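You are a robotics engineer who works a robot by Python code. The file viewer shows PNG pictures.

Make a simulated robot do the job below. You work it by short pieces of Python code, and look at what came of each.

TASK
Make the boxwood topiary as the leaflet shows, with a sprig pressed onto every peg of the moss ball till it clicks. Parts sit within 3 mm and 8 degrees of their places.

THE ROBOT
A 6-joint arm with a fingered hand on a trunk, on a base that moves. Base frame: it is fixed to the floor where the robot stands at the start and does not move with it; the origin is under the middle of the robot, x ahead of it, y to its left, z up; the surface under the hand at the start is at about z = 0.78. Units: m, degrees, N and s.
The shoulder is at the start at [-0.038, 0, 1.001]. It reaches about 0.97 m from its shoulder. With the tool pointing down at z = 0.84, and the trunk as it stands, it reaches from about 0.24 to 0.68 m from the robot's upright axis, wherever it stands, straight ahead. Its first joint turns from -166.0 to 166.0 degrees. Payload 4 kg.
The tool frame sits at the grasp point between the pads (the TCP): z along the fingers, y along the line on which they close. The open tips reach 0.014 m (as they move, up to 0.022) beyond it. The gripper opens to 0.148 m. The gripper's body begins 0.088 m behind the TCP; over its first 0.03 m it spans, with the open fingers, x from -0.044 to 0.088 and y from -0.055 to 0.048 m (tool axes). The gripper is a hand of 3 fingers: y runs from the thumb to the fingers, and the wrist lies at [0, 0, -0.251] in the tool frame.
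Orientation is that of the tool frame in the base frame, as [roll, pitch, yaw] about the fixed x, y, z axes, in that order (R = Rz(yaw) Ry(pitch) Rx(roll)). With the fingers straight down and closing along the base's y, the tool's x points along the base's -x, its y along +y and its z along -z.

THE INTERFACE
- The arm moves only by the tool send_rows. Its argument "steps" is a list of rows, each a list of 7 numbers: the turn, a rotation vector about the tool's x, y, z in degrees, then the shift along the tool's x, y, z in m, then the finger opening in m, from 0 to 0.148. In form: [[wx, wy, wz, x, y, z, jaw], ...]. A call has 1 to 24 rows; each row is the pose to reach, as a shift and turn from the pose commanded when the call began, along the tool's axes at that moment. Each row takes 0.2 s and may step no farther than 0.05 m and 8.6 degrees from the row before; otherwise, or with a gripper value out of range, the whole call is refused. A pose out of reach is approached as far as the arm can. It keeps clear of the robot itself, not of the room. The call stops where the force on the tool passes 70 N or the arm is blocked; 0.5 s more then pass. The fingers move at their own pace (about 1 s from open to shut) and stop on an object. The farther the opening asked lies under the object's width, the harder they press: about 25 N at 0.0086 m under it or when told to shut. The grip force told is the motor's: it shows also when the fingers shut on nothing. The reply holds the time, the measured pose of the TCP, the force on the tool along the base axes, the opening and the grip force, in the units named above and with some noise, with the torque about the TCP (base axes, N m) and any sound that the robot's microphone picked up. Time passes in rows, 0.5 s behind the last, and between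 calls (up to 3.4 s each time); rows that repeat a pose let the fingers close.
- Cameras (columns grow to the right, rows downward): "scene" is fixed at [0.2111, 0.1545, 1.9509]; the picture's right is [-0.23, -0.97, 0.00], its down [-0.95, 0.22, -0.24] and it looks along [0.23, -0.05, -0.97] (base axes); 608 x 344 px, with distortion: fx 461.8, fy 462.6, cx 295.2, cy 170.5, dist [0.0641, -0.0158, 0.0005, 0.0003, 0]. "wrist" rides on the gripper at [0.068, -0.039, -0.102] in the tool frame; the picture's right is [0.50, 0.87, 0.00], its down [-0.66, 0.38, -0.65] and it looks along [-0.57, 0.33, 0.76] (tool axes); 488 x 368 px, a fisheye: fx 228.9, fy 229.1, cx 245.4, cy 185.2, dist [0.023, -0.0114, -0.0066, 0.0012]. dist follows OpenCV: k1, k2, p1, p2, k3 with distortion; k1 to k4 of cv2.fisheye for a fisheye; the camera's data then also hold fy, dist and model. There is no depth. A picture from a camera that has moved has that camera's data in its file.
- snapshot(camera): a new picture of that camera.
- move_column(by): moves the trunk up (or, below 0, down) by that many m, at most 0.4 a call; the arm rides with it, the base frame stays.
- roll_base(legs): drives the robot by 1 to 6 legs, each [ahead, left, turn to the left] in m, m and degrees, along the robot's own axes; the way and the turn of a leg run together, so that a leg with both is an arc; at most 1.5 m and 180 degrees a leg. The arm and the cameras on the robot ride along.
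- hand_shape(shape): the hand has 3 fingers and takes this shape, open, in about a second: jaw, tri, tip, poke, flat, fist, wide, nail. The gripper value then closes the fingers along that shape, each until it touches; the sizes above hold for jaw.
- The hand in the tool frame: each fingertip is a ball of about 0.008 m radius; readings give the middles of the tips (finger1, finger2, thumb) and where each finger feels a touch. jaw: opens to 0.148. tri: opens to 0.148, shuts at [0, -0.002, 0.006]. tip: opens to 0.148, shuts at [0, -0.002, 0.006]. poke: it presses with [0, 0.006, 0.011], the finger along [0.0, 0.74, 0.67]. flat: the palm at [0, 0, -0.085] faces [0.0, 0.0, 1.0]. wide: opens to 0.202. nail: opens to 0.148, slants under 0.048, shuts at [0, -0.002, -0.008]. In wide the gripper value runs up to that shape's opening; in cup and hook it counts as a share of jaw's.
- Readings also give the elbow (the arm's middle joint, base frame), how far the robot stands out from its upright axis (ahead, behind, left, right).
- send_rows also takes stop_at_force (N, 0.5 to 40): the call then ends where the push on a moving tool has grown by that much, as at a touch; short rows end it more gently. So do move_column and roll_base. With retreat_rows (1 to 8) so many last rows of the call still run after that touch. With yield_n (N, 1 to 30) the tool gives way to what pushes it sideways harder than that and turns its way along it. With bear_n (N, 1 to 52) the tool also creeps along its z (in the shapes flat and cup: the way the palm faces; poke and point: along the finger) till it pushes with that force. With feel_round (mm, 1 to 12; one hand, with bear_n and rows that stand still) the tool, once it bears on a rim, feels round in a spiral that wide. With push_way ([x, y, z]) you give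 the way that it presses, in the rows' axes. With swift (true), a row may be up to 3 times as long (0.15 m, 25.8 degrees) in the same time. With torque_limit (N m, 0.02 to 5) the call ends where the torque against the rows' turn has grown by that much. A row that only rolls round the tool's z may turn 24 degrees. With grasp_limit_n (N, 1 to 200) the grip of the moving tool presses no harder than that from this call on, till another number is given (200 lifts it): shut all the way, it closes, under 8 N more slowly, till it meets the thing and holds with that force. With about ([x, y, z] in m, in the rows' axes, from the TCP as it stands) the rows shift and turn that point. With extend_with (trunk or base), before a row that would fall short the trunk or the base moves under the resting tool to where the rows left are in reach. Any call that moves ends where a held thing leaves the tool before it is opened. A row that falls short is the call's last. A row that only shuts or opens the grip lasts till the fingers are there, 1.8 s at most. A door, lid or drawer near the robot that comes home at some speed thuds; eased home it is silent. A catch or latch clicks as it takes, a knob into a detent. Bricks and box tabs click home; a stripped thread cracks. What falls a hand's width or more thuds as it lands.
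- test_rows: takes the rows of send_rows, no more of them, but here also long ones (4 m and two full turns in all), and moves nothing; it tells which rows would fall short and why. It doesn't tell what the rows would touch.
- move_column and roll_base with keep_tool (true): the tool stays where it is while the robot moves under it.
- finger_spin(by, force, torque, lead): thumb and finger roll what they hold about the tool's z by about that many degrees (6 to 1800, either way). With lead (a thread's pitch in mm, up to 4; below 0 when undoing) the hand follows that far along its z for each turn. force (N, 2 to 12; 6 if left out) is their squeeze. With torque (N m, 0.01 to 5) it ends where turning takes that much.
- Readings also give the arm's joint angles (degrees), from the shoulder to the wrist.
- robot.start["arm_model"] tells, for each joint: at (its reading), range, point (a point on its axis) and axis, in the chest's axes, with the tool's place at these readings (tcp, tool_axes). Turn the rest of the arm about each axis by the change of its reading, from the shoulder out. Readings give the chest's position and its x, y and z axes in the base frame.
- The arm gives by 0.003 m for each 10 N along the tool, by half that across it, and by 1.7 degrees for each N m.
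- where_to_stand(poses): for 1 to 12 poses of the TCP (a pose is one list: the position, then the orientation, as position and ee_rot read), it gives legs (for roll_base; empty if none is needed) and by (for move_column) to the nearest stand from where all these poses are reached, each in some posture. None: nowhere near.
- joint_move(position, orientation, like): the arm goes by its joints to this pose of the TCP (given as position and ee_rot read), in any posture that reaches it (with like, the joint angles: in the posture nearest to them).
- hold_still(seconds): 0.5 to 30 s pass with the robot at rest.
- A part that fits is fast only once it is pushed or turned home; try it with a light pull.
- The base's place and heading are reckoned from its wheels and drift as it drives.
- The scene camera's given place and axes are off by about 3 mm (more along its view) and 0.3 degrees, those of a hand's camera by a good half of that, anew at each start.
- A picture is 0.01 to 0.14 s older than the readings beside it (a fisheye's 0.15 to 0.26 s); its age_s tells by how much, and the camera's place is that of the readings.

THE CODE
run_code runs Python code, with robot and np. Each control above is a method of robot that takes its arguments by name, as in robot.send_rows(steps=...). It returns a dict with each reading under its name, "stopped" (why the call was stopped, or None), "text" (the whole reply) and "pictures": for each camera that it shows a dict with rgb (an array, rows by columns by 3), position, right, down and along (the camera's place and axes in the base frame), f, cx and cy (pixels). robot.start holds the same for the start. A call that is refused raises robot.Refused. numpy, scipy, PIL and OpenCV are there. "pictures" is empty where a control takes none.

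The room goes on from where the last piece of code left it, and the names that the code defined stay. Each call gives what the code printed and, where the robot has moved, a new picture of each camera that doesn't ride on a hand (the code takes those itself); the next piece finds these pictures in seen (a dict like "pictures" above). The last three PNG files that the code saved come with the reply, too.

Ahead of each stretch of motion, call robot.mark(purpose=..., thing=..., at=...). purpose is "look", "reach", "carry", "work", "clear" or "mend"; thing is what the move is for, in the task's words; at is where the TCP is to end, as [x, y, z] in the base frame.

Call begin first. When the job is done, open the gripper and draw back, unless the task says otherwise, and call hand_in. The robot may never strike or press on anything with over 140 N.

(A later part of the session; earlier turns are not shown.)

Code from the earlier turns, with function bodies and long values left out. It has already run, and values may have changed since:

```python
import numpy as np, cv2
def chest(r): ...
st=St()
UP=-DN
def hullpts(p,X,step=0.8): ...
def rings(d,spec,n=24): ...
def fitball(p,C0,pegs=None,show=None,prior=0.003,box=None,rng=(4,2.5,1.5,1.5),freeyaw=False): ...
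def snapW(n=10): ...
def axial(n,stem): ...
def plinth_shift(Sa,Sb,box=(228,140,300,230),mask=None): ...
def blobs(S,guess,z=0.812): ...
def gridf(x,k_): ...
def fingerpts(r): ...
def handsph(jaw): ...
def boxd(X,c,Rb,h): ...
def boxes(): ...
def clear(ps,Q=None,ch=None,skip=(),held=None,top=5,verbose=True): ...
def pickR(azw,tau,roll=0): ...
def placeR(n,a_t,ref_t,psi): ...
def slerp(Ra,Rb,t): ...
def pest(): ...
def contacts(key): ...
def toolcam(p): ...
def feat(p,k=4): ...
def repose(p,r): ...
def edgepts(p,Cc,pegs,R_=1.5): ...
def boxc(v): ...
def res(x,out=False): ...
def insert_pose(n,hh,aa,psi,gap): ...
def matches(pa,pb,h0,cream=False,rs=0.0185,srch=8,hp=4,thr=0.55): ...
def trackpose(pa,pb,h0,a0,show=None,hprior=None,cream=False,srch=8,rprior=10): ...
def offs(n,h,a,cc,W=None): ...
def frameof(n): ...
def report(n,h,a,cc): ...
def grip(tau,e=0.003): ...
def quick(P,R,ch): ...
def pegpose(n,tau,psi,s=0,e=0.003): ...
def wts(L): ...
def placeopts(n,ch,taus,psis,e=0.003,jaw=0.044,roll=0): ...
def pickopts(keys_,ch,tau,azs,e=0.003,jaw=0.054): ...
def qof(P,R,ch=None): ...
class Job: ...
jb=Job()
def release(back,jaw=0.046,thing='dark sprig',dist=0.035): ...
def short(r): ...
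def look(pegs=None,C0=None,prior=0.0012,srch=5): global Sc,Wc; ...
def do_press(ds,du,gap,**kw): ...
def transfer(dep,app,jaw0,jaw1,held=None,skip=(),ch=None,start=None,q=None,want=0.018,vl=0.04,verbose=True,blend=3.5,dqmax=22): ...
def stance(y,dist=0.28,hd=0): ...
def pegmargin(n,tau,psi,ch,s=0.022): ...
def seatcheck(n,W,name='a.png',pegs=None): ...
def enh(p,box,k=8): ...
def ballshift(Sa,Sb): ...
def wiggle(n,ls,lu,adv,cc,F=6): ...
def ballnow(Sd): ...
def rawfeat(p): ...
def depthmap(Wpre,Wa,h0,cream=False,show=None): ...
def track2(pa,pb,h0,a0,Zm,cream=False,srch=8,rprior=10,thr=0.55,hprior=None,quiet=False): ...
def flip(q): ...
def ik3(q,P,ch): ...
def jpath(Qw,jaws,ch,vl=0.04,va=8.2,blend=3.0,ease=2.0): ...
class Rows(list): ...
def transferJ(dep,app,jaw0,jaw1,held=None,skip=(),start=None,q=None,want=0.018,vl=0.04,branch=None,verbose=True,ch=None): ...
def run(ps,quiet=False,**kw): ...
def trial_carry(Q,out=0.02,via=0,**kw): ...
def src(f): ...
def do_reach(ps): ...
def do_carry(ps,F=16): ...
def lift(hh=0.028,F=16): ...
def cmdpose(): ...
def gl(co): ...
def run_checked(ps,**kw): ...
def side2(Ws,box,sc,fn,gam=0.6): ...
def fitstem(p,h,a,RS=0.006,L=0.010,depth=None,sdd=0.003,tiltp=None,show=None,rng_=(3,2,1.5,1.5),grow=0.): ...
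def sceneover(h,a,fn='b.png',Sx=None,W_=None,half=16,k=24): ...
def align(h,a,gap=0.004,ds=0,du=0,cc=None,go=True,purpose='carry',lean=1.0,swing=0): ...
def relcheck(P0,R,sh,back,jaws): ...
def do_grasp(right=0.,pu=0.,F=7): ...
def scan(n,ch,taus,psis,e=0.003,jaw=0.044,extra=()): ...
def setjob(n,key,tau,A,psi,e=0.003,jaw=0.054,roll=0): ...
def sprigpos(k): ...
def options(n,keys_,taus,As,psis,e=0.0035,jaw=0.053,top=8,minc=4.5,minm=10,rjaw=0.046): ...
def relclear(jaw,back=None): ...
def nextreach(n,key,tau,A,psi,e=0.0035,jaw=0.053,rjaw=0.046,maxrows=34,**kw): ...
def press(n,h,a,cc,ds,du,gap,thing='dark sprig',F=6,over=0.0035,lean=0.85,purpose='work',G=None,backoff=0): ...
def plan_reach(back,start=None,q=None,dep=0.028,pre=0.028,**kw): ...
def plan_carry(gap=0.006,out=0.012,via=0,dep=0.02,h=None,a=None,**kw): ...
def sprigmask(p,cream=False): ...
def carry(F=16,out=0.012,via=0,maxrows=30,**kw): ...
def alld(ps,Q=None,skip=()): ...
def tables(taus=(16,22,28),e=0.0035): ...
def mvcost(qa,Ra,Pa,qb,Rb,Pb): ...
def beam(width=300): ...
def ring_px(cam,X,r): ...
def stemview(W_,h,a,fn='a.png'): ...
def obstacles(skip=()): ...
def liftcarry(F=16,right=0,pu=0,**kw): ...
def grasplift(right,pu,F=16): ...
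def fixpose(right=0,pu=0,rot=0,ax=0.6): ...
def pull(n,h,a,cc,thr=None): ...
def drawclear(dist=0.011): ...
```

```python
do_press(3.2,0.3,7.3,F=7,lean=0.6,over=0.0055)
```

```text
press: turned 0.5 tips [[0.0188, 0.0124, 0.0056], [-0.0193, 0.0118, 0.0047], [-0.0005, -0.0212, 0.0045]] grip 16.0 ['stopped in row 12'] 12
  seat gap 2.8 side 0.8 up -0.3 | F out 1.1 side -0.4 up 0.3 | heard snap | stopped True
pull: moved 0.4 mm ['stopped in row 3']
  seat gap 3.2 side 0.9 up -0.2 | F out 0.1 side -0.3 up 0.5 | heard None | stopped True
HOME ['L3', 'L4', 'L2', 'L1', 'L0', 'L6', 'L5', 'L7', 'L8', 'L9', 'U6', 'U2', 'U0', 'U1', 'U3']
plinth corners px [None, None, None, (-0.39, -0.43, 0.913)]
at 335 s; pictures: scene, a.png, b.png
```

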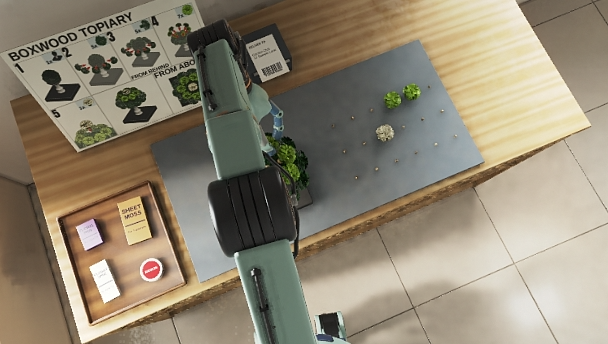

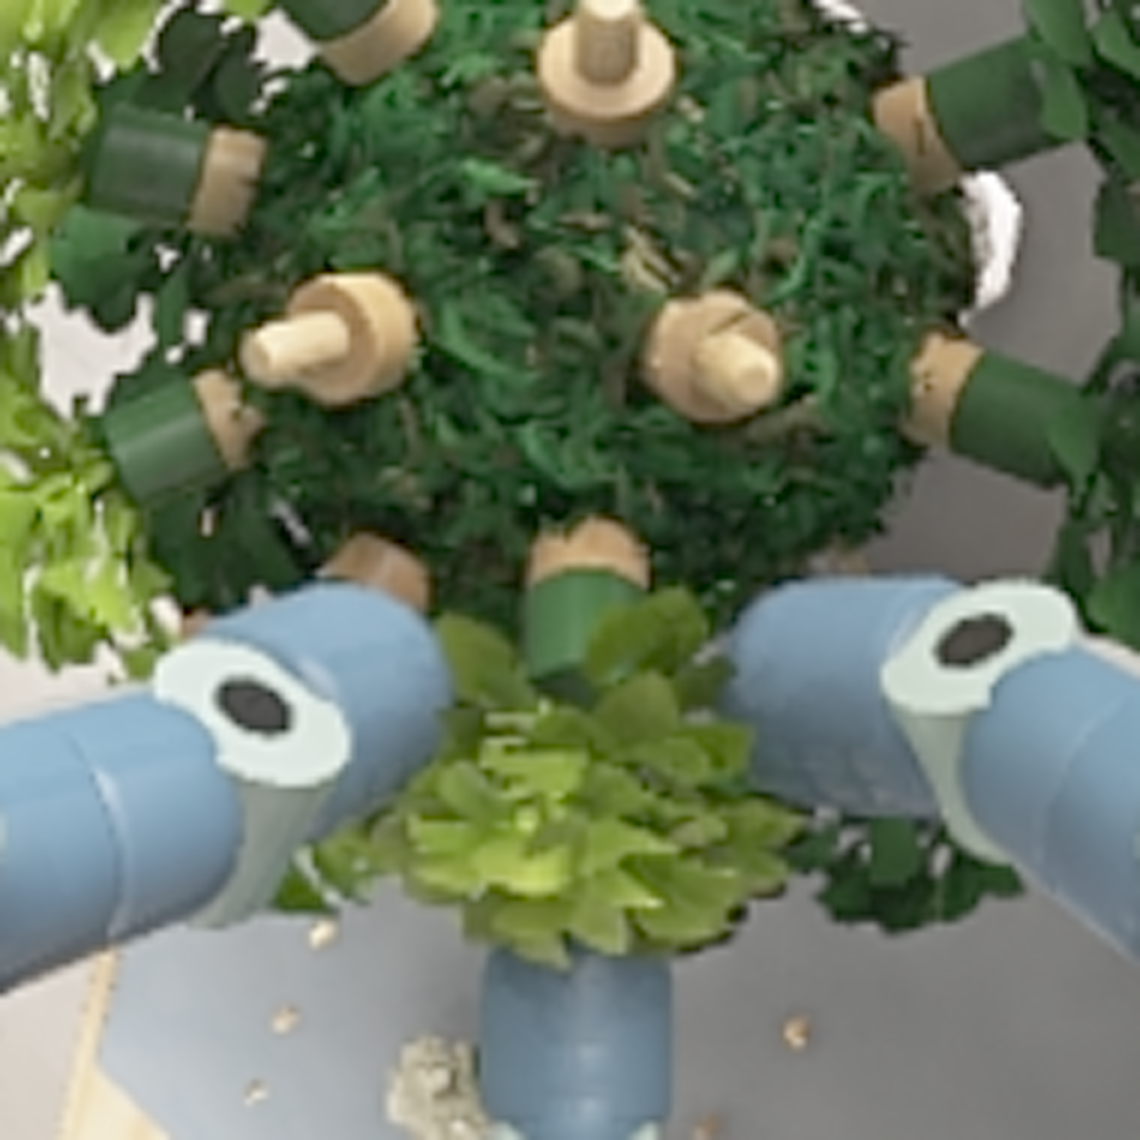

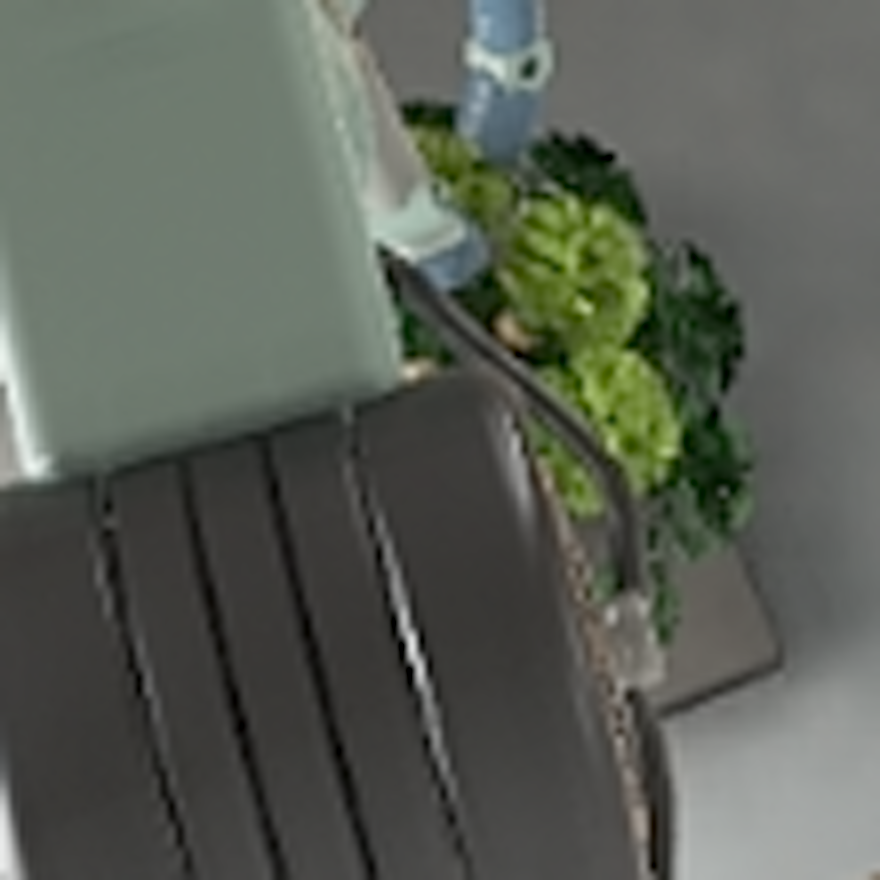

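```python
placeopts('U4',chest(st.r),(22,24),(-60,-55,-50,-45,-40,-35),jaw=0.043)
nextreach('U4',(2,3),23,122,-48,e=0.003,jaw=0.049,rjaw=0.043)
```

```text
U4 tau 22   33/10   34/12   35/12   36/10    37/7    38/5
U4 tau 24   35/10   36/12   38/12    39/9    40/7    41/5
release [[('sU3', 2.1), ('sU2', 8.3)], [('sU3', 2.6), ('sU2', 11.0)], [('sU3', 6.3), ('sU2', 19.3)], [('sU3', 19.5), ('sU2', 36.6)]]
q pick [ 26.  64.  66. -22.  28. -10.] q place [-14.  40.  85. -28.  74. -26.] clear mm: [('(2, 4)', 8.5, 'row0/s12'), ('mat', 9.7, 'row0/s0'), ('(1, 2)', 19.1, 'row0/s30')]
bow (0, 0, 1, 1) mid clearance 26 rows [13] margins [138.  58.  55. 142.  18. 162.] end [ 26.  60.  70. -22.  28. -10.]
clear mm: [('(2, 3)', 18.3, 'row12/s0'), ('sU3', 20.0, 'row1/s24'), ('sU2', 25.8, 'row2/s24'), ('(1, 2)', 26.2, 'row12/s28')]
released None None [0.8, -1.2, 0.2] None
  q [ 26.  60.  70. -21.  28. -11.] err [-1.1 -4.3 -0.2] 0.2 None None
t 339.9 stopped None heard None F [0.7, 0.4, 0.0] err [-1.1 -4.3 -0.2] q [ 26.3  60.3  69.5 -21.3  28.  -10.8] w 0.0484
[[-1.6906 -4.0836 -0.5426]
 [-0.1408 -3.1409  0.4009]
 [-0.4434 -4.4282  0.1633]]
at 340 s; pictures: scene, c.png, b.png
```

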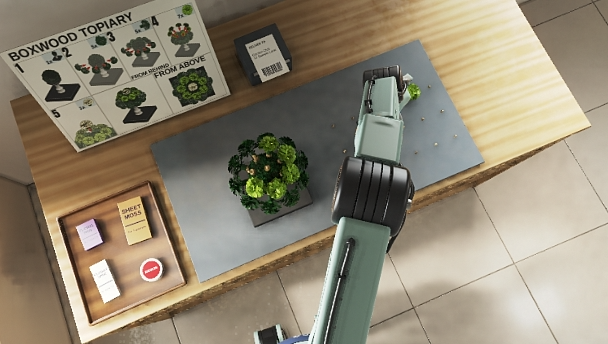

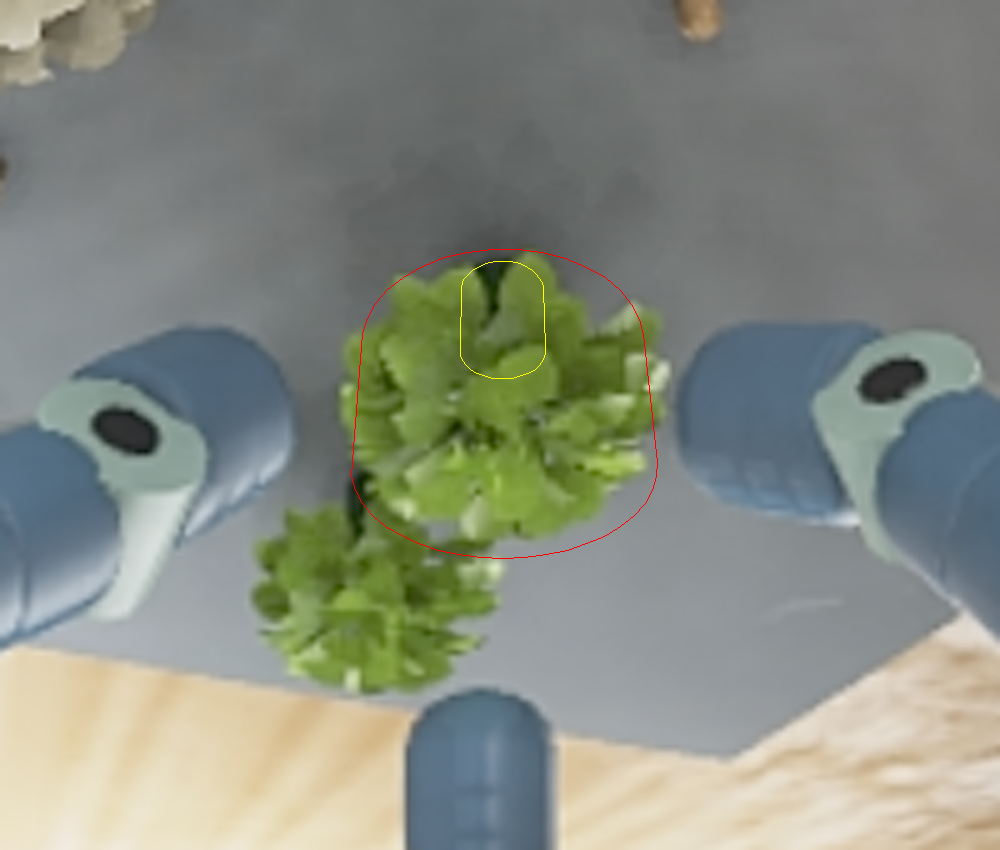

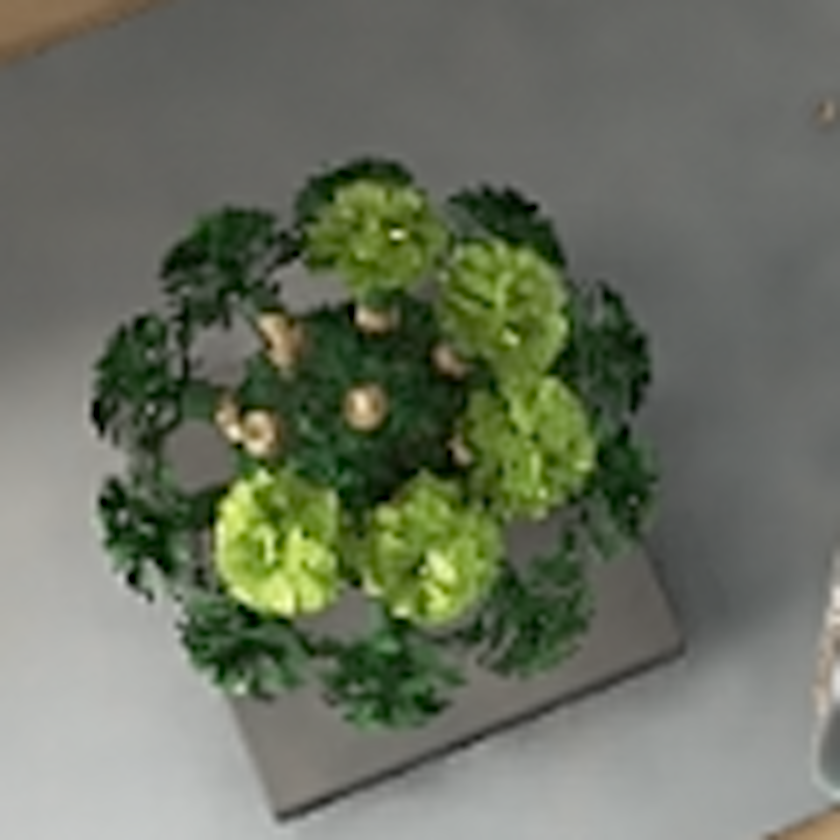

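```python
grasplift(0.2,0.4)
print('resync',((jb.Wl['P']-st.P)*1e3).round(1),((cmdpose()[0]-st.P)*1e3).round(1))
```

```text
t 341.2 stopped None heard None F [-0.7, 0.5, -0.6] err [ 0.2 -1.7 -1.3] q [ 26.2  64.6  65.3 -21.3  28.  -10.7] w 0.0484
off target [ 0.9  1.8 -1.3] None
t 342.6 stopped None heard None F [0.3, -0.3, 0.3] err [ 0.1 -1.6 -0.8] q [ 26.2  64.5  65.4 -21.3  28.  -10.7] w 0.0319
tips [[0.0193, 0.0108, 0.0057], [-0.0211, 0.0122, 0.0052], [0.0, -0.0228, 0.0062]] circ (array([-0.0013,  0.0003,  0.0057]), np.float64(0.023122863455702684)) h0 [-0.0014 -0.001   0.0082] grip 7.3
track: n 329 inl 299 shift [-1.   0.6 -0.9] rot [ 0.3 -0.3 -0.7] axis change 0.7 h [-0.0024 -0.0004  0.0073] stem [ 0.0048 -0.0049  0.0276]
t 343.8 stopped None heard None F [0.2, 0.6, 0.3] err [-1.1 -1.8  0.2] q [ 26.3  61.1  67.3 -20.3  29.3 -11.9] w 0.0318
tips (array([-0.0007,  0.0004,  0.0047]), np.float64(0.022486249650223243))
track: n 289 inl 254 shift [-0.4  0.2 -0.3] rot [-0.4 -0.6 -0.2] axis change 0.7 h [-0.0028 -0.0002  0.0071] stem [ 0.0042 -0.0046  0.0274]
grip 16.4
resync [-1.5 -1.8  1.3] [-0.8 -2.7  0.2]
at 344 s; pictures: scene, c.png, b.png, a.png
```

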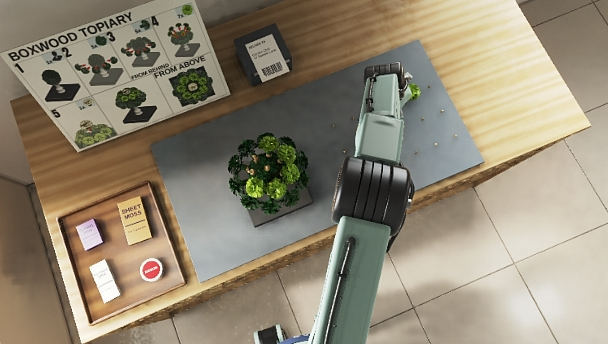

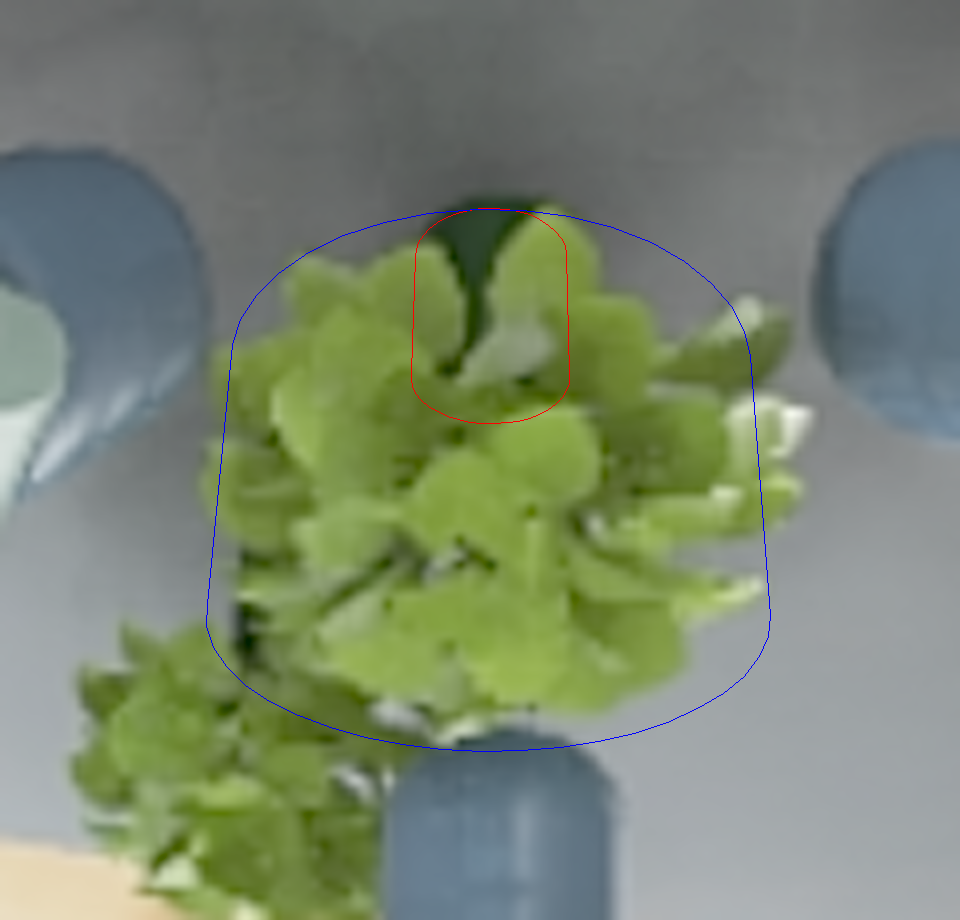

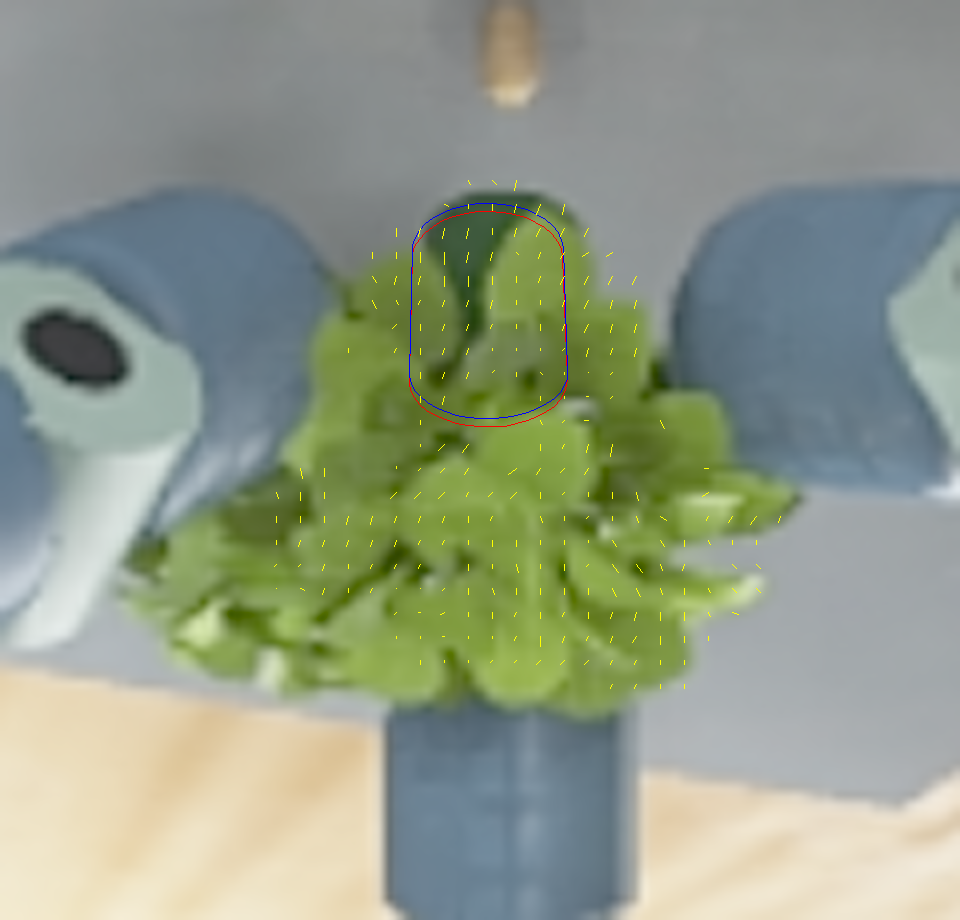

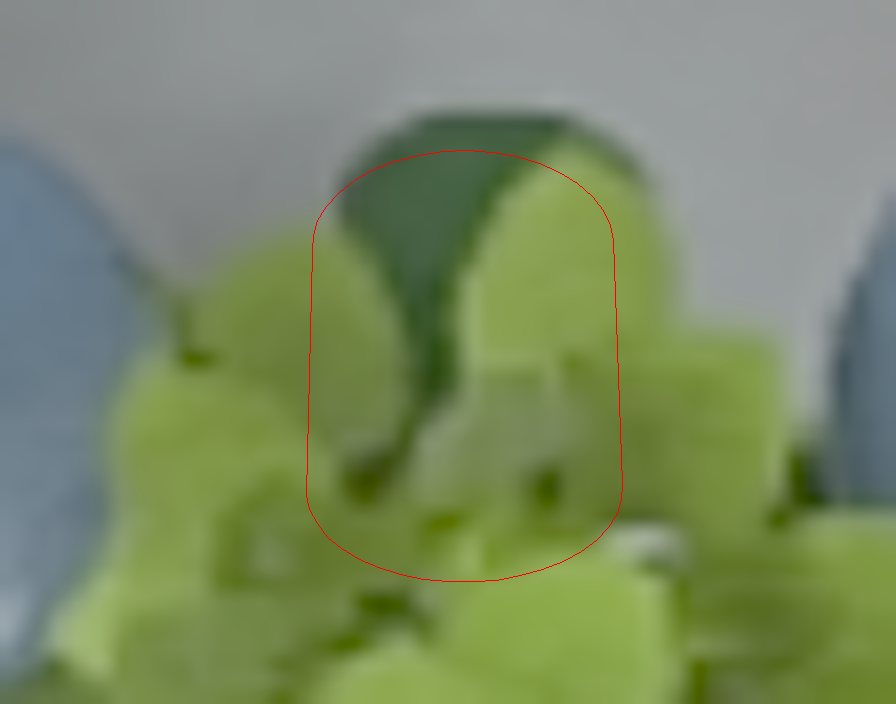

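```python
st.P=st.P+np.array([-0.0006,-0.0025,0.0004])
fixpose(1.2,1.4,0.2,ax=0.2)
carry(via=UP*0.01,out=0.012)
```

```text
h [-0.0016  0.0002  0.0081]
bow (0, 0.05, 1.7, 1) mid clearance 22 rows [15] margins [138.  58.  66. 137.  36. 144.] end [-15.  41.  79. -27.  79. -28.]
clear mm: [('sU3', 17.7, 'row12/s44'), ('ball', 28.0, 'row14/s44'), ('sL6', 29.2, 'row11/s44'), ('sL7', 30.7, 'row14/s43')]
cuts [17]
  q [-15.  41.  81. -27.  77. -27.] err [ 0.7  0.1 -0.3] 0.4 None None
t 347.4 stopped None heard None F [0.3, 0.1, -0.6] err [ 0.7  0.1 -0.3] q [-14.8  40.9  81.  -27.2  76.9 -26.9] w 0.0315
ball [0.4649 0.1578 0.941 ] d mm [ 0.1 -0.9 -1.9] sd [0.06 0.32 0.48] n 109 ['T', 'U4', 'U5'] rms px 0.36 grow 0.48 dyaw -0.0
tips (array([-0.0007,  0.0004,  0.0047]), np.float64(0.022486249650223243))
track: n 234 inl 186 shift [0.4 0.1 0.2] rot [-0.   1.2 -0.6] axis change 1.1 h [-0.0012  0.0003  0.0083] stem [ 0.0064 -0.004   0.0285]
at grasp: gap 8.3 side 0.2 up 0.1 | lean side -0.0 up -0.0
tracked:  gap 8.0 side 0.9 up 0.3 | lean side -1.0 up -0.4
tracked vs model ball: gap 6.3 side 0.1 up -0.7 | lean side -1.0 up -0.4
picture right = side 0.67 up -0.74 ; toward camera = side 0.75 up 0.66
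grip 15.7
at 347 s; pictures: scene, a.png, b.png
```

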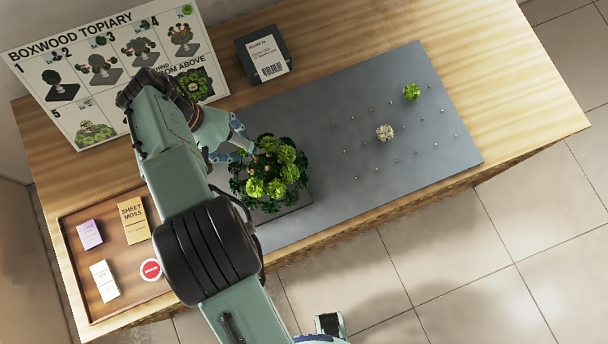

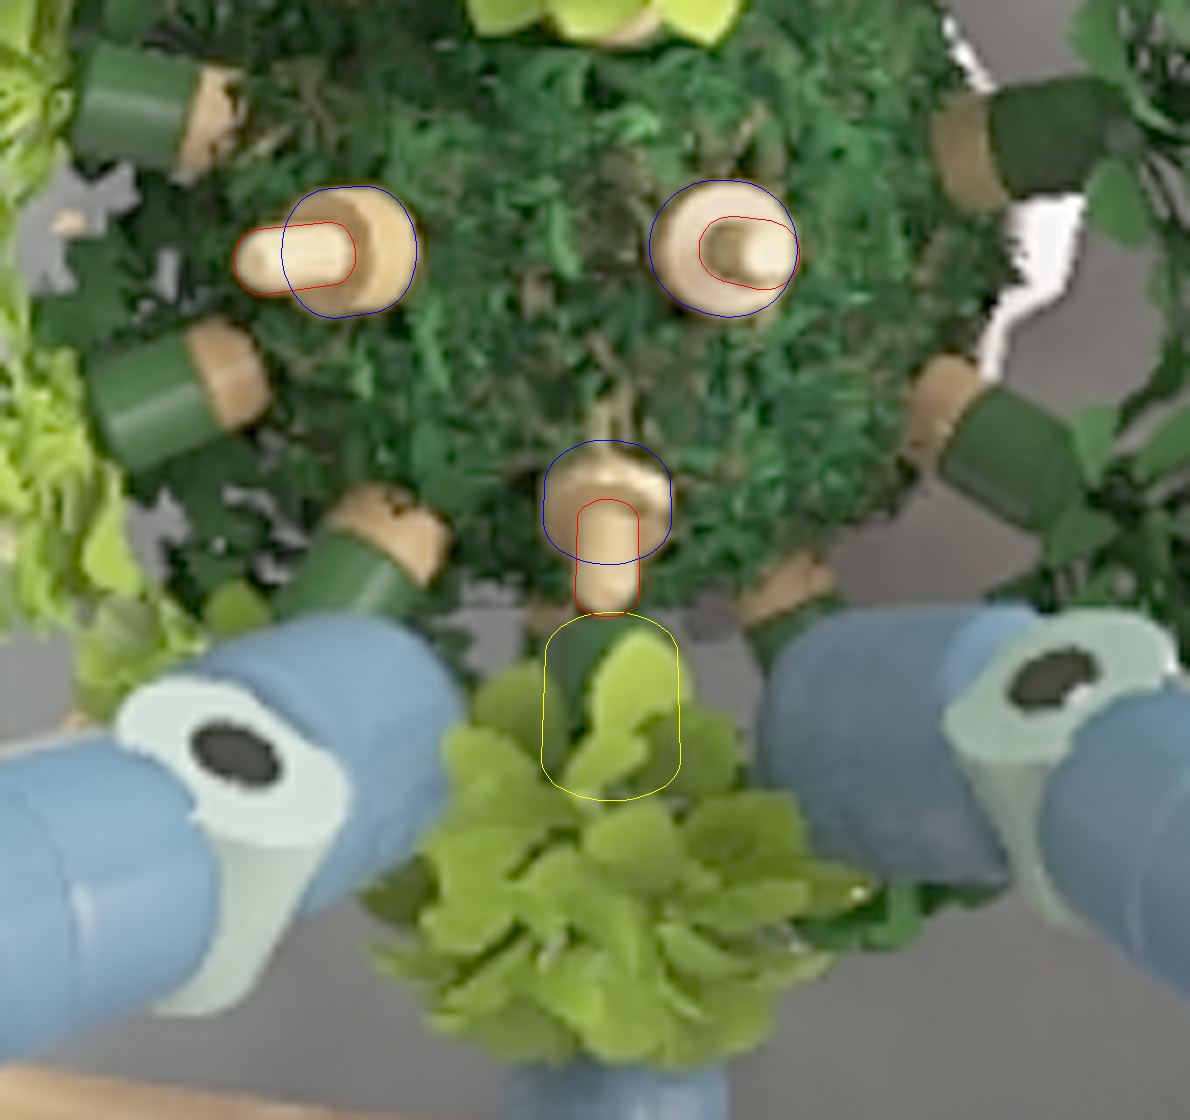

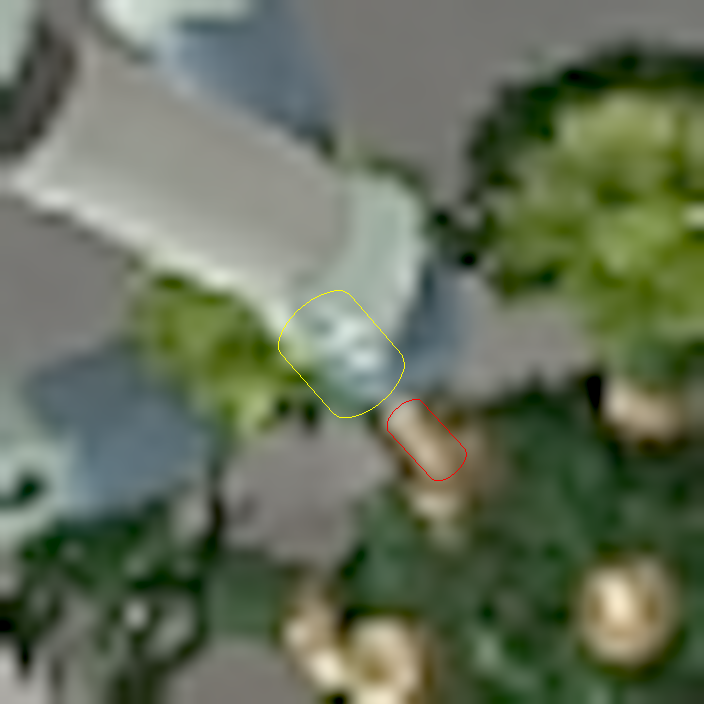

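```python
do_press(-0.4,0.1,7.5,F=7,lean=0.5,over=0.0055)
```

```text
press: turned 0.6 tips [[0.0183, 0.0104, 0.0049], [-0.0201, 0.0119, 0.005], [0.0005, -0.022, 0.0044]] grip 16.4 ['stopped in row 12'] 12
  seat gap 2.1 side 0.6 up 0.5 | F out 1.3 side 1.0 up -0.3 | heard snap | stopped True
pull: moved -0.2 mm ['stopped in row 4']
  seat gap 1.9 side 0.5 up 0.4 | F out -1.0 side -1.2 up -0.3 | heard None | stopped True
HOME ['L3', 'L4', 'L2', 'L1', 'L0', 'L6', 'L5', 'L7', 'L8', 'L9', 'U6', 'U2', 'U0', 'U1', 'U3', 'U4']
plinth corners px [(0.58, 0.95, 0.806), None, None, (0.19, -0.83, 0.941)]
at 351 s; pictures: scene, a.png, b.png
```

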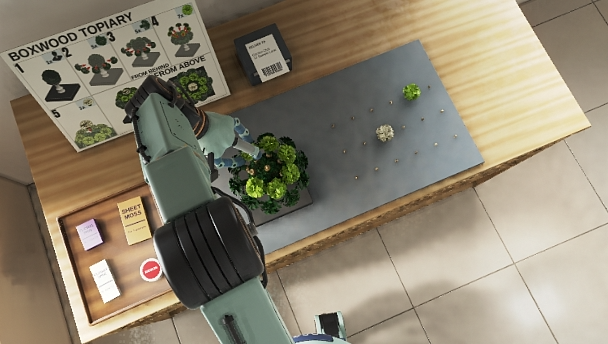

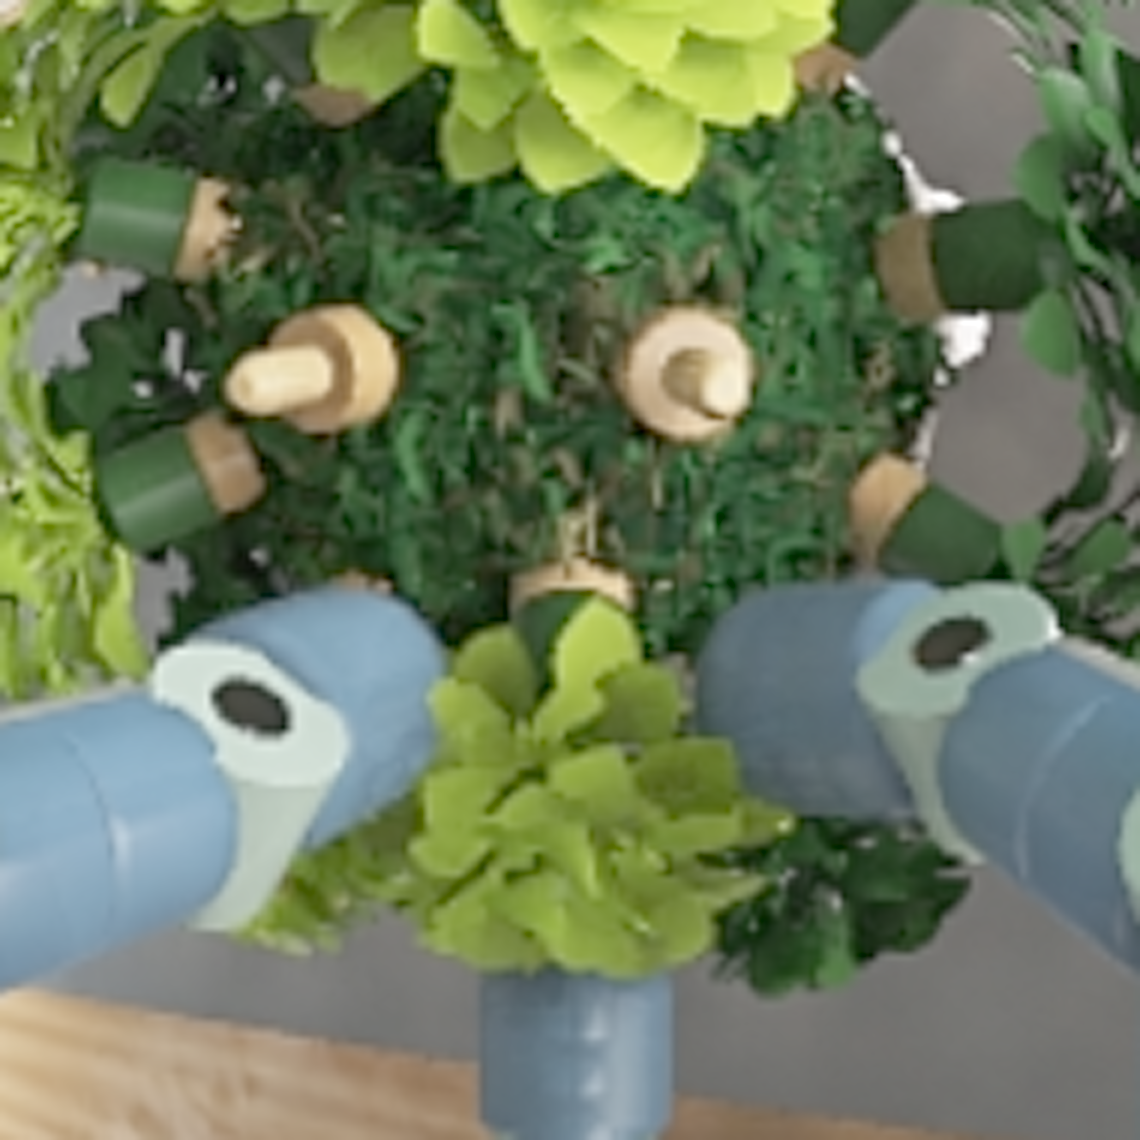

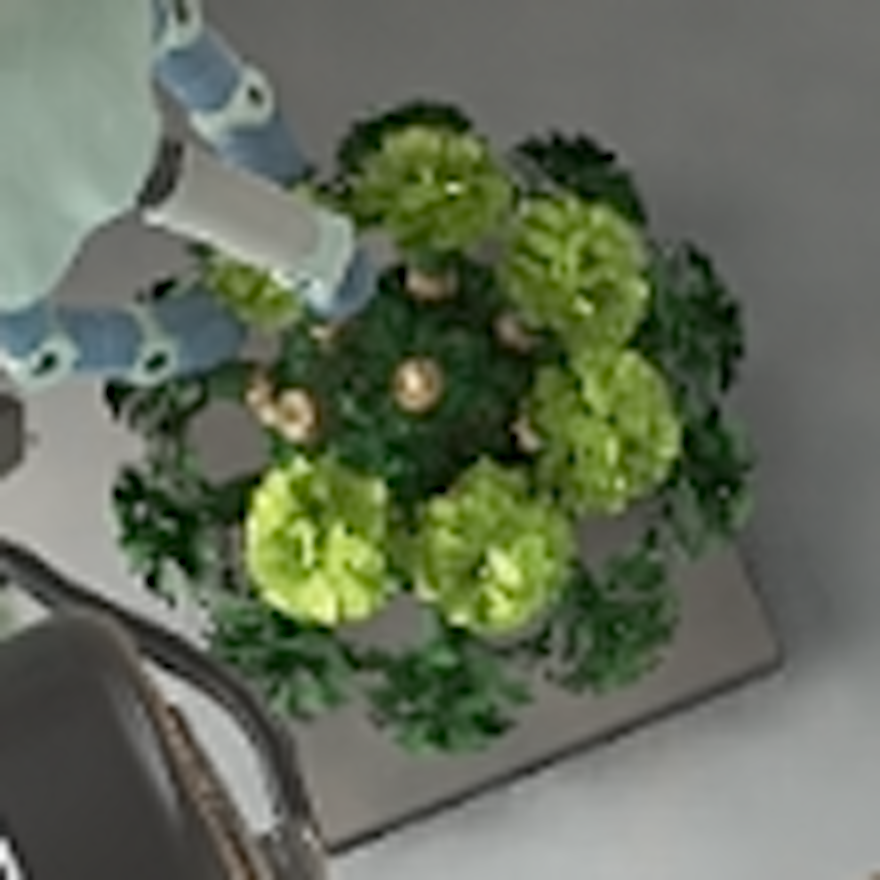

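```python
placeopts('U5',chest(st.r),(18,20,22,24),(-80,-75,-70,-67,-64,-60),jaw=0.043)
options('U5',[(2,4)],(20,22,24),(100,110,120,130,145,160),(-75,-70,-67,-64),e=0.003,jaw=0.049,rjaw=0.043,minc=6,minm=14)
```

```text
U5 tau 18    31/5    31/7    31/8   31/10    31/9    31/7
U5 tau 20    29/5    29/6    29/8    29/9    29/9    30/7
U5 tau 22    28/4    27/6    27/8    27/9    28/9    28/7
U5 tau 24    26/4    26/6    26/7    26/9    26/9    26/7
start [-17.  39.  79. -27.  81. -28.]
16.3 key (2, 4) tau 20 A 160 psi -67 clear 10/9 margin 24/30 [ 35.  71.  50.  13.  36. -84.] [-26.  25. 116. -57.  52. -17.]
16.4 key (2, 4) tau 20 A 145 psi -67 clear 10/9 margin 22/30 [ 34.  71.  51.   3.  34. -61.] [-26.  25. 116. -57.  52. -17.]
16.4 key (2, 4) tau 22 A 160 psi -67 clear 10/9 margin 21/28 [ 36.  70.  53.  16.  33. -87.] [-26.  24. 118. -60.  50. -15.]
16.5 key (2, 4) tau 22 A 145 psi -67 clear 10/9 margin 18/28 [ 34.  69.  55.   4.  30. -61.] [-26.  24. 118. -60.  50. -15.]
16.6 key (2, 4) tau 24 A 160 psi -67 clear 9/9 margin 17/26 [ 36.  69.  56.  19.  29. -90.] [-26.  23. 119. -62.  49. -13.]
16.8 key (2, 4) tau 24 A 145 psi -67 clear 9/9 margin 14/26 [ 33.  68.  58.   4.  26. -61.] [-26.  23. 119. -62.  49. -13.]
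17.5 key (2, 4) tau 20 A 130 psi -67 clear 10/9 margin 25/30 [ 32.  71.  49.  -6.  37. -37.] [-26.  25. 116. -57.  52. -17.]
17.6 key (2, 4) tau 22 A 130 psi -67 clear 10/9 margin 21/28 [ 31.  70.  53.  -8.  33. -35.] [-26.  24. 118. -60.  50. -15.]
at 351 s; pictures: none, as the robot has not moved
```

```python
nextreach('U5',(2,4),22,140,-66,e=0.003,jaw=0.049,rjaw=0.043)
```

```text
release [[('sU4', 2.1), ('sU3', 12.0)], [('sU4', 2.7), ('sU3', 14.5)], [('sU4', 6.9), ('sU3', 22.3)], [('sU4', 20.5), ('sU3', 38.9)]]
q pick [ 33.  69.  54.  -1.  30. -52.] q place [-25.  25. 119. -62.  48. -14.] clear mm: [('mat', 9.9, 'row0/s0'), ('(1, 2)', 39.8, 'row0/s41'), ('sU1', 196.2, 'row0/s46')]
bow (0, 0.05, 0.6, 1) mid clearance 20 rows [16] margins [131.  53.  58. 138.  36. 120.] end [ 33.  65.  60.  -1.  30. -52.]
clear mm: [('sU4', 15.7, 'row1/s0'), ('(2, 4)', 18.3, 'row15/s24'), ('sU3', 20.1, 'row2/s24'), ('sL6', 32.5, 'row3/s0')]
released None None [-1.1, 0.0, -0.2] None
  q [ 33.  65.  60.  -1.  30. -52.] err [ 1.9 -0.4  0.1] 0.2 None None
t 356.8 stopped None heard None F [0.1, 0.1, 0.7] err [ 1.9 -0.4  0.1] q [ 32.8  64.8  59.5  -0.6  30.  -52. ] w 0.0501
[[ 2.5589  0.0008  0.0136]
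 [ 1.515  -1.7734  1.1492]
 [ 1.282  -0.8661  0.2807]]
at 357 s; pictures: scene, c.png, b.png
```

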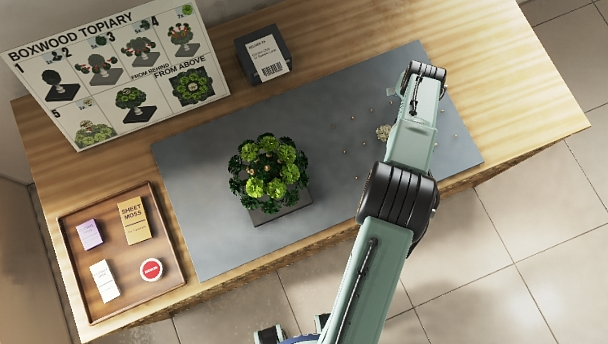

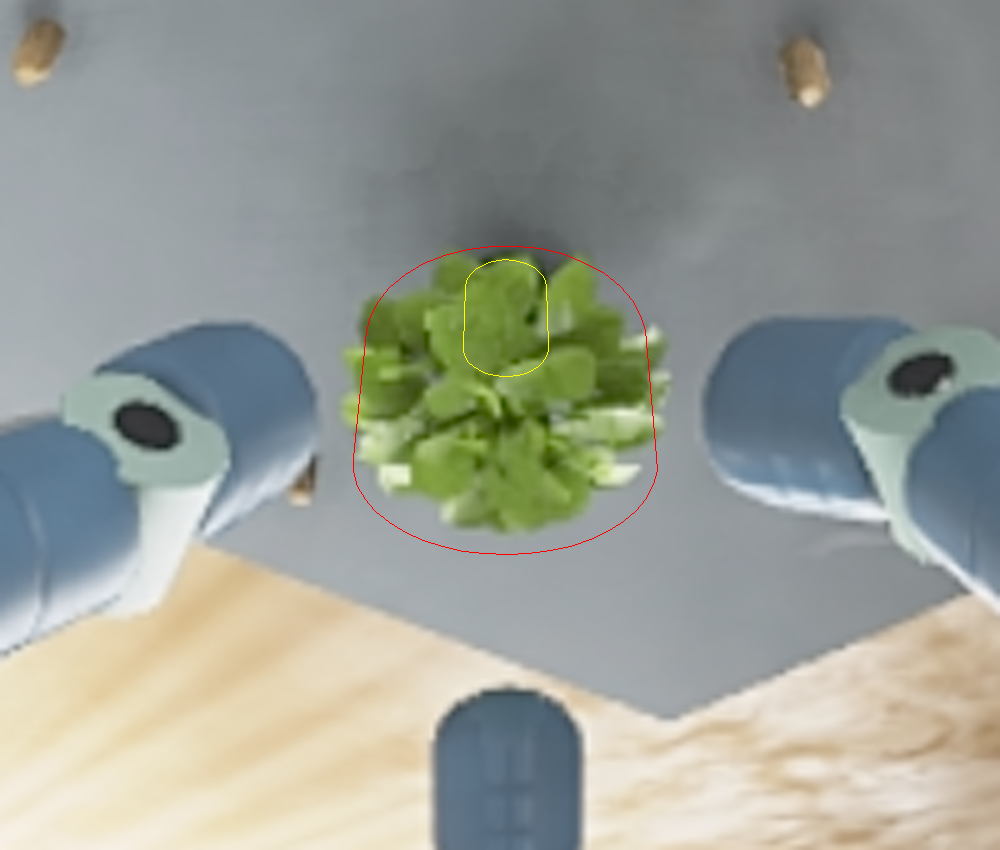

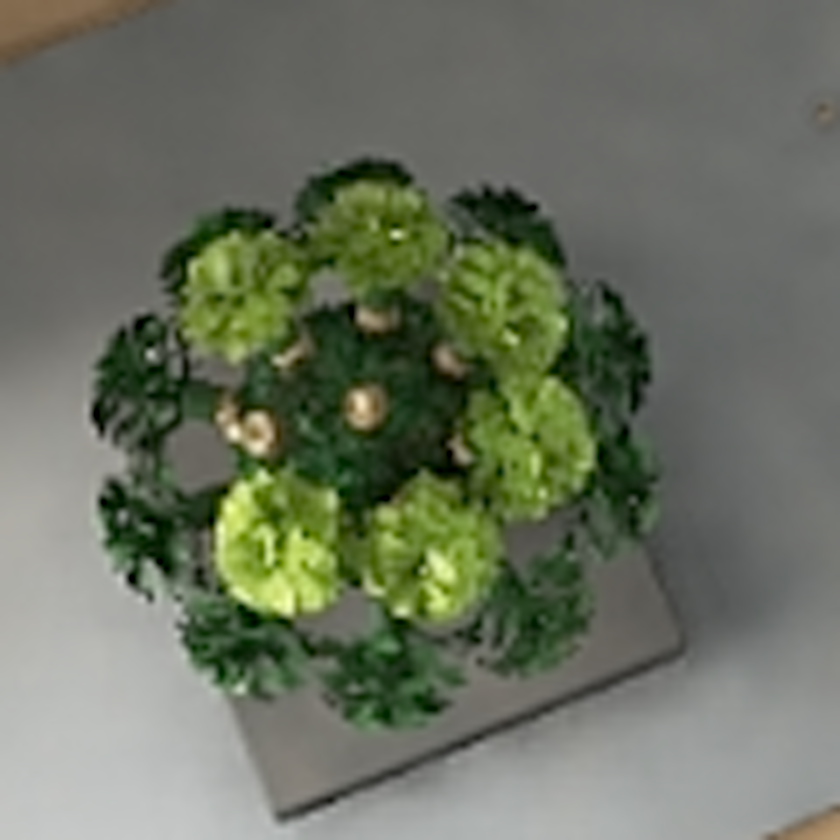

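```python
grasplift(0.2,0.5)
```

```text
t 358.2 stopped None heard None F [0.0, 0.4, -0.6] err [-0.7 -1.6 -0.3] q [ 32.9  69.4  54.6  -0.5  30.4 -52.2] w 0.0501
off target [-2.3 -0.8 -0.7] None
t 359.7 stopped None heard None F [0.4, -0.1, 0.0] err [-0.1 -1.7  0.6] q [ 32.9  69.3  54.6  -0.5  30.3 -52.2] w 0.0316
tips [[0.0198, 0.011, 0.0072], [-0.0197, 0.0108, 0.0051], [0.0003, -0.022, 0.0043]] circ (array([0.0001, 0.0004, 0.0056]), np.float64(0.022411822538062634)) h0 [0.0003 0.0017 0.0092] grip 6.8
track: n 310 inl 271 shift [ 0.2 -0.5  0.2] rot [-0.7  0.5  1.6] axis change 1.4 h [0.0004 0.0013 0.0094] stem [ 0.0078 -0.0024  0.0297]
t 360.9 stopped None heard None F [-0.2, -0.4, 0.4] err [ 0.7 -0.1  1.3] q [ 32.9  66.   56.5  -0.6  31.7 -52.2] w 0.0312
tips (array([-0.0002,  0.0008,  0.005 ]), np.float64(0.021916753733616075))
track: n 314 inl 284 shift [-0.   0.3 -0. ] rot [ 0.3 -0.1  0.2] axis change 0.2 h [0.0004 0.0016 0.0093] stem [ 0.0078 -0.0021  0.0297]
grip 15.6
at 361 s; pictures: scene, c.png, b.png, a.png
```

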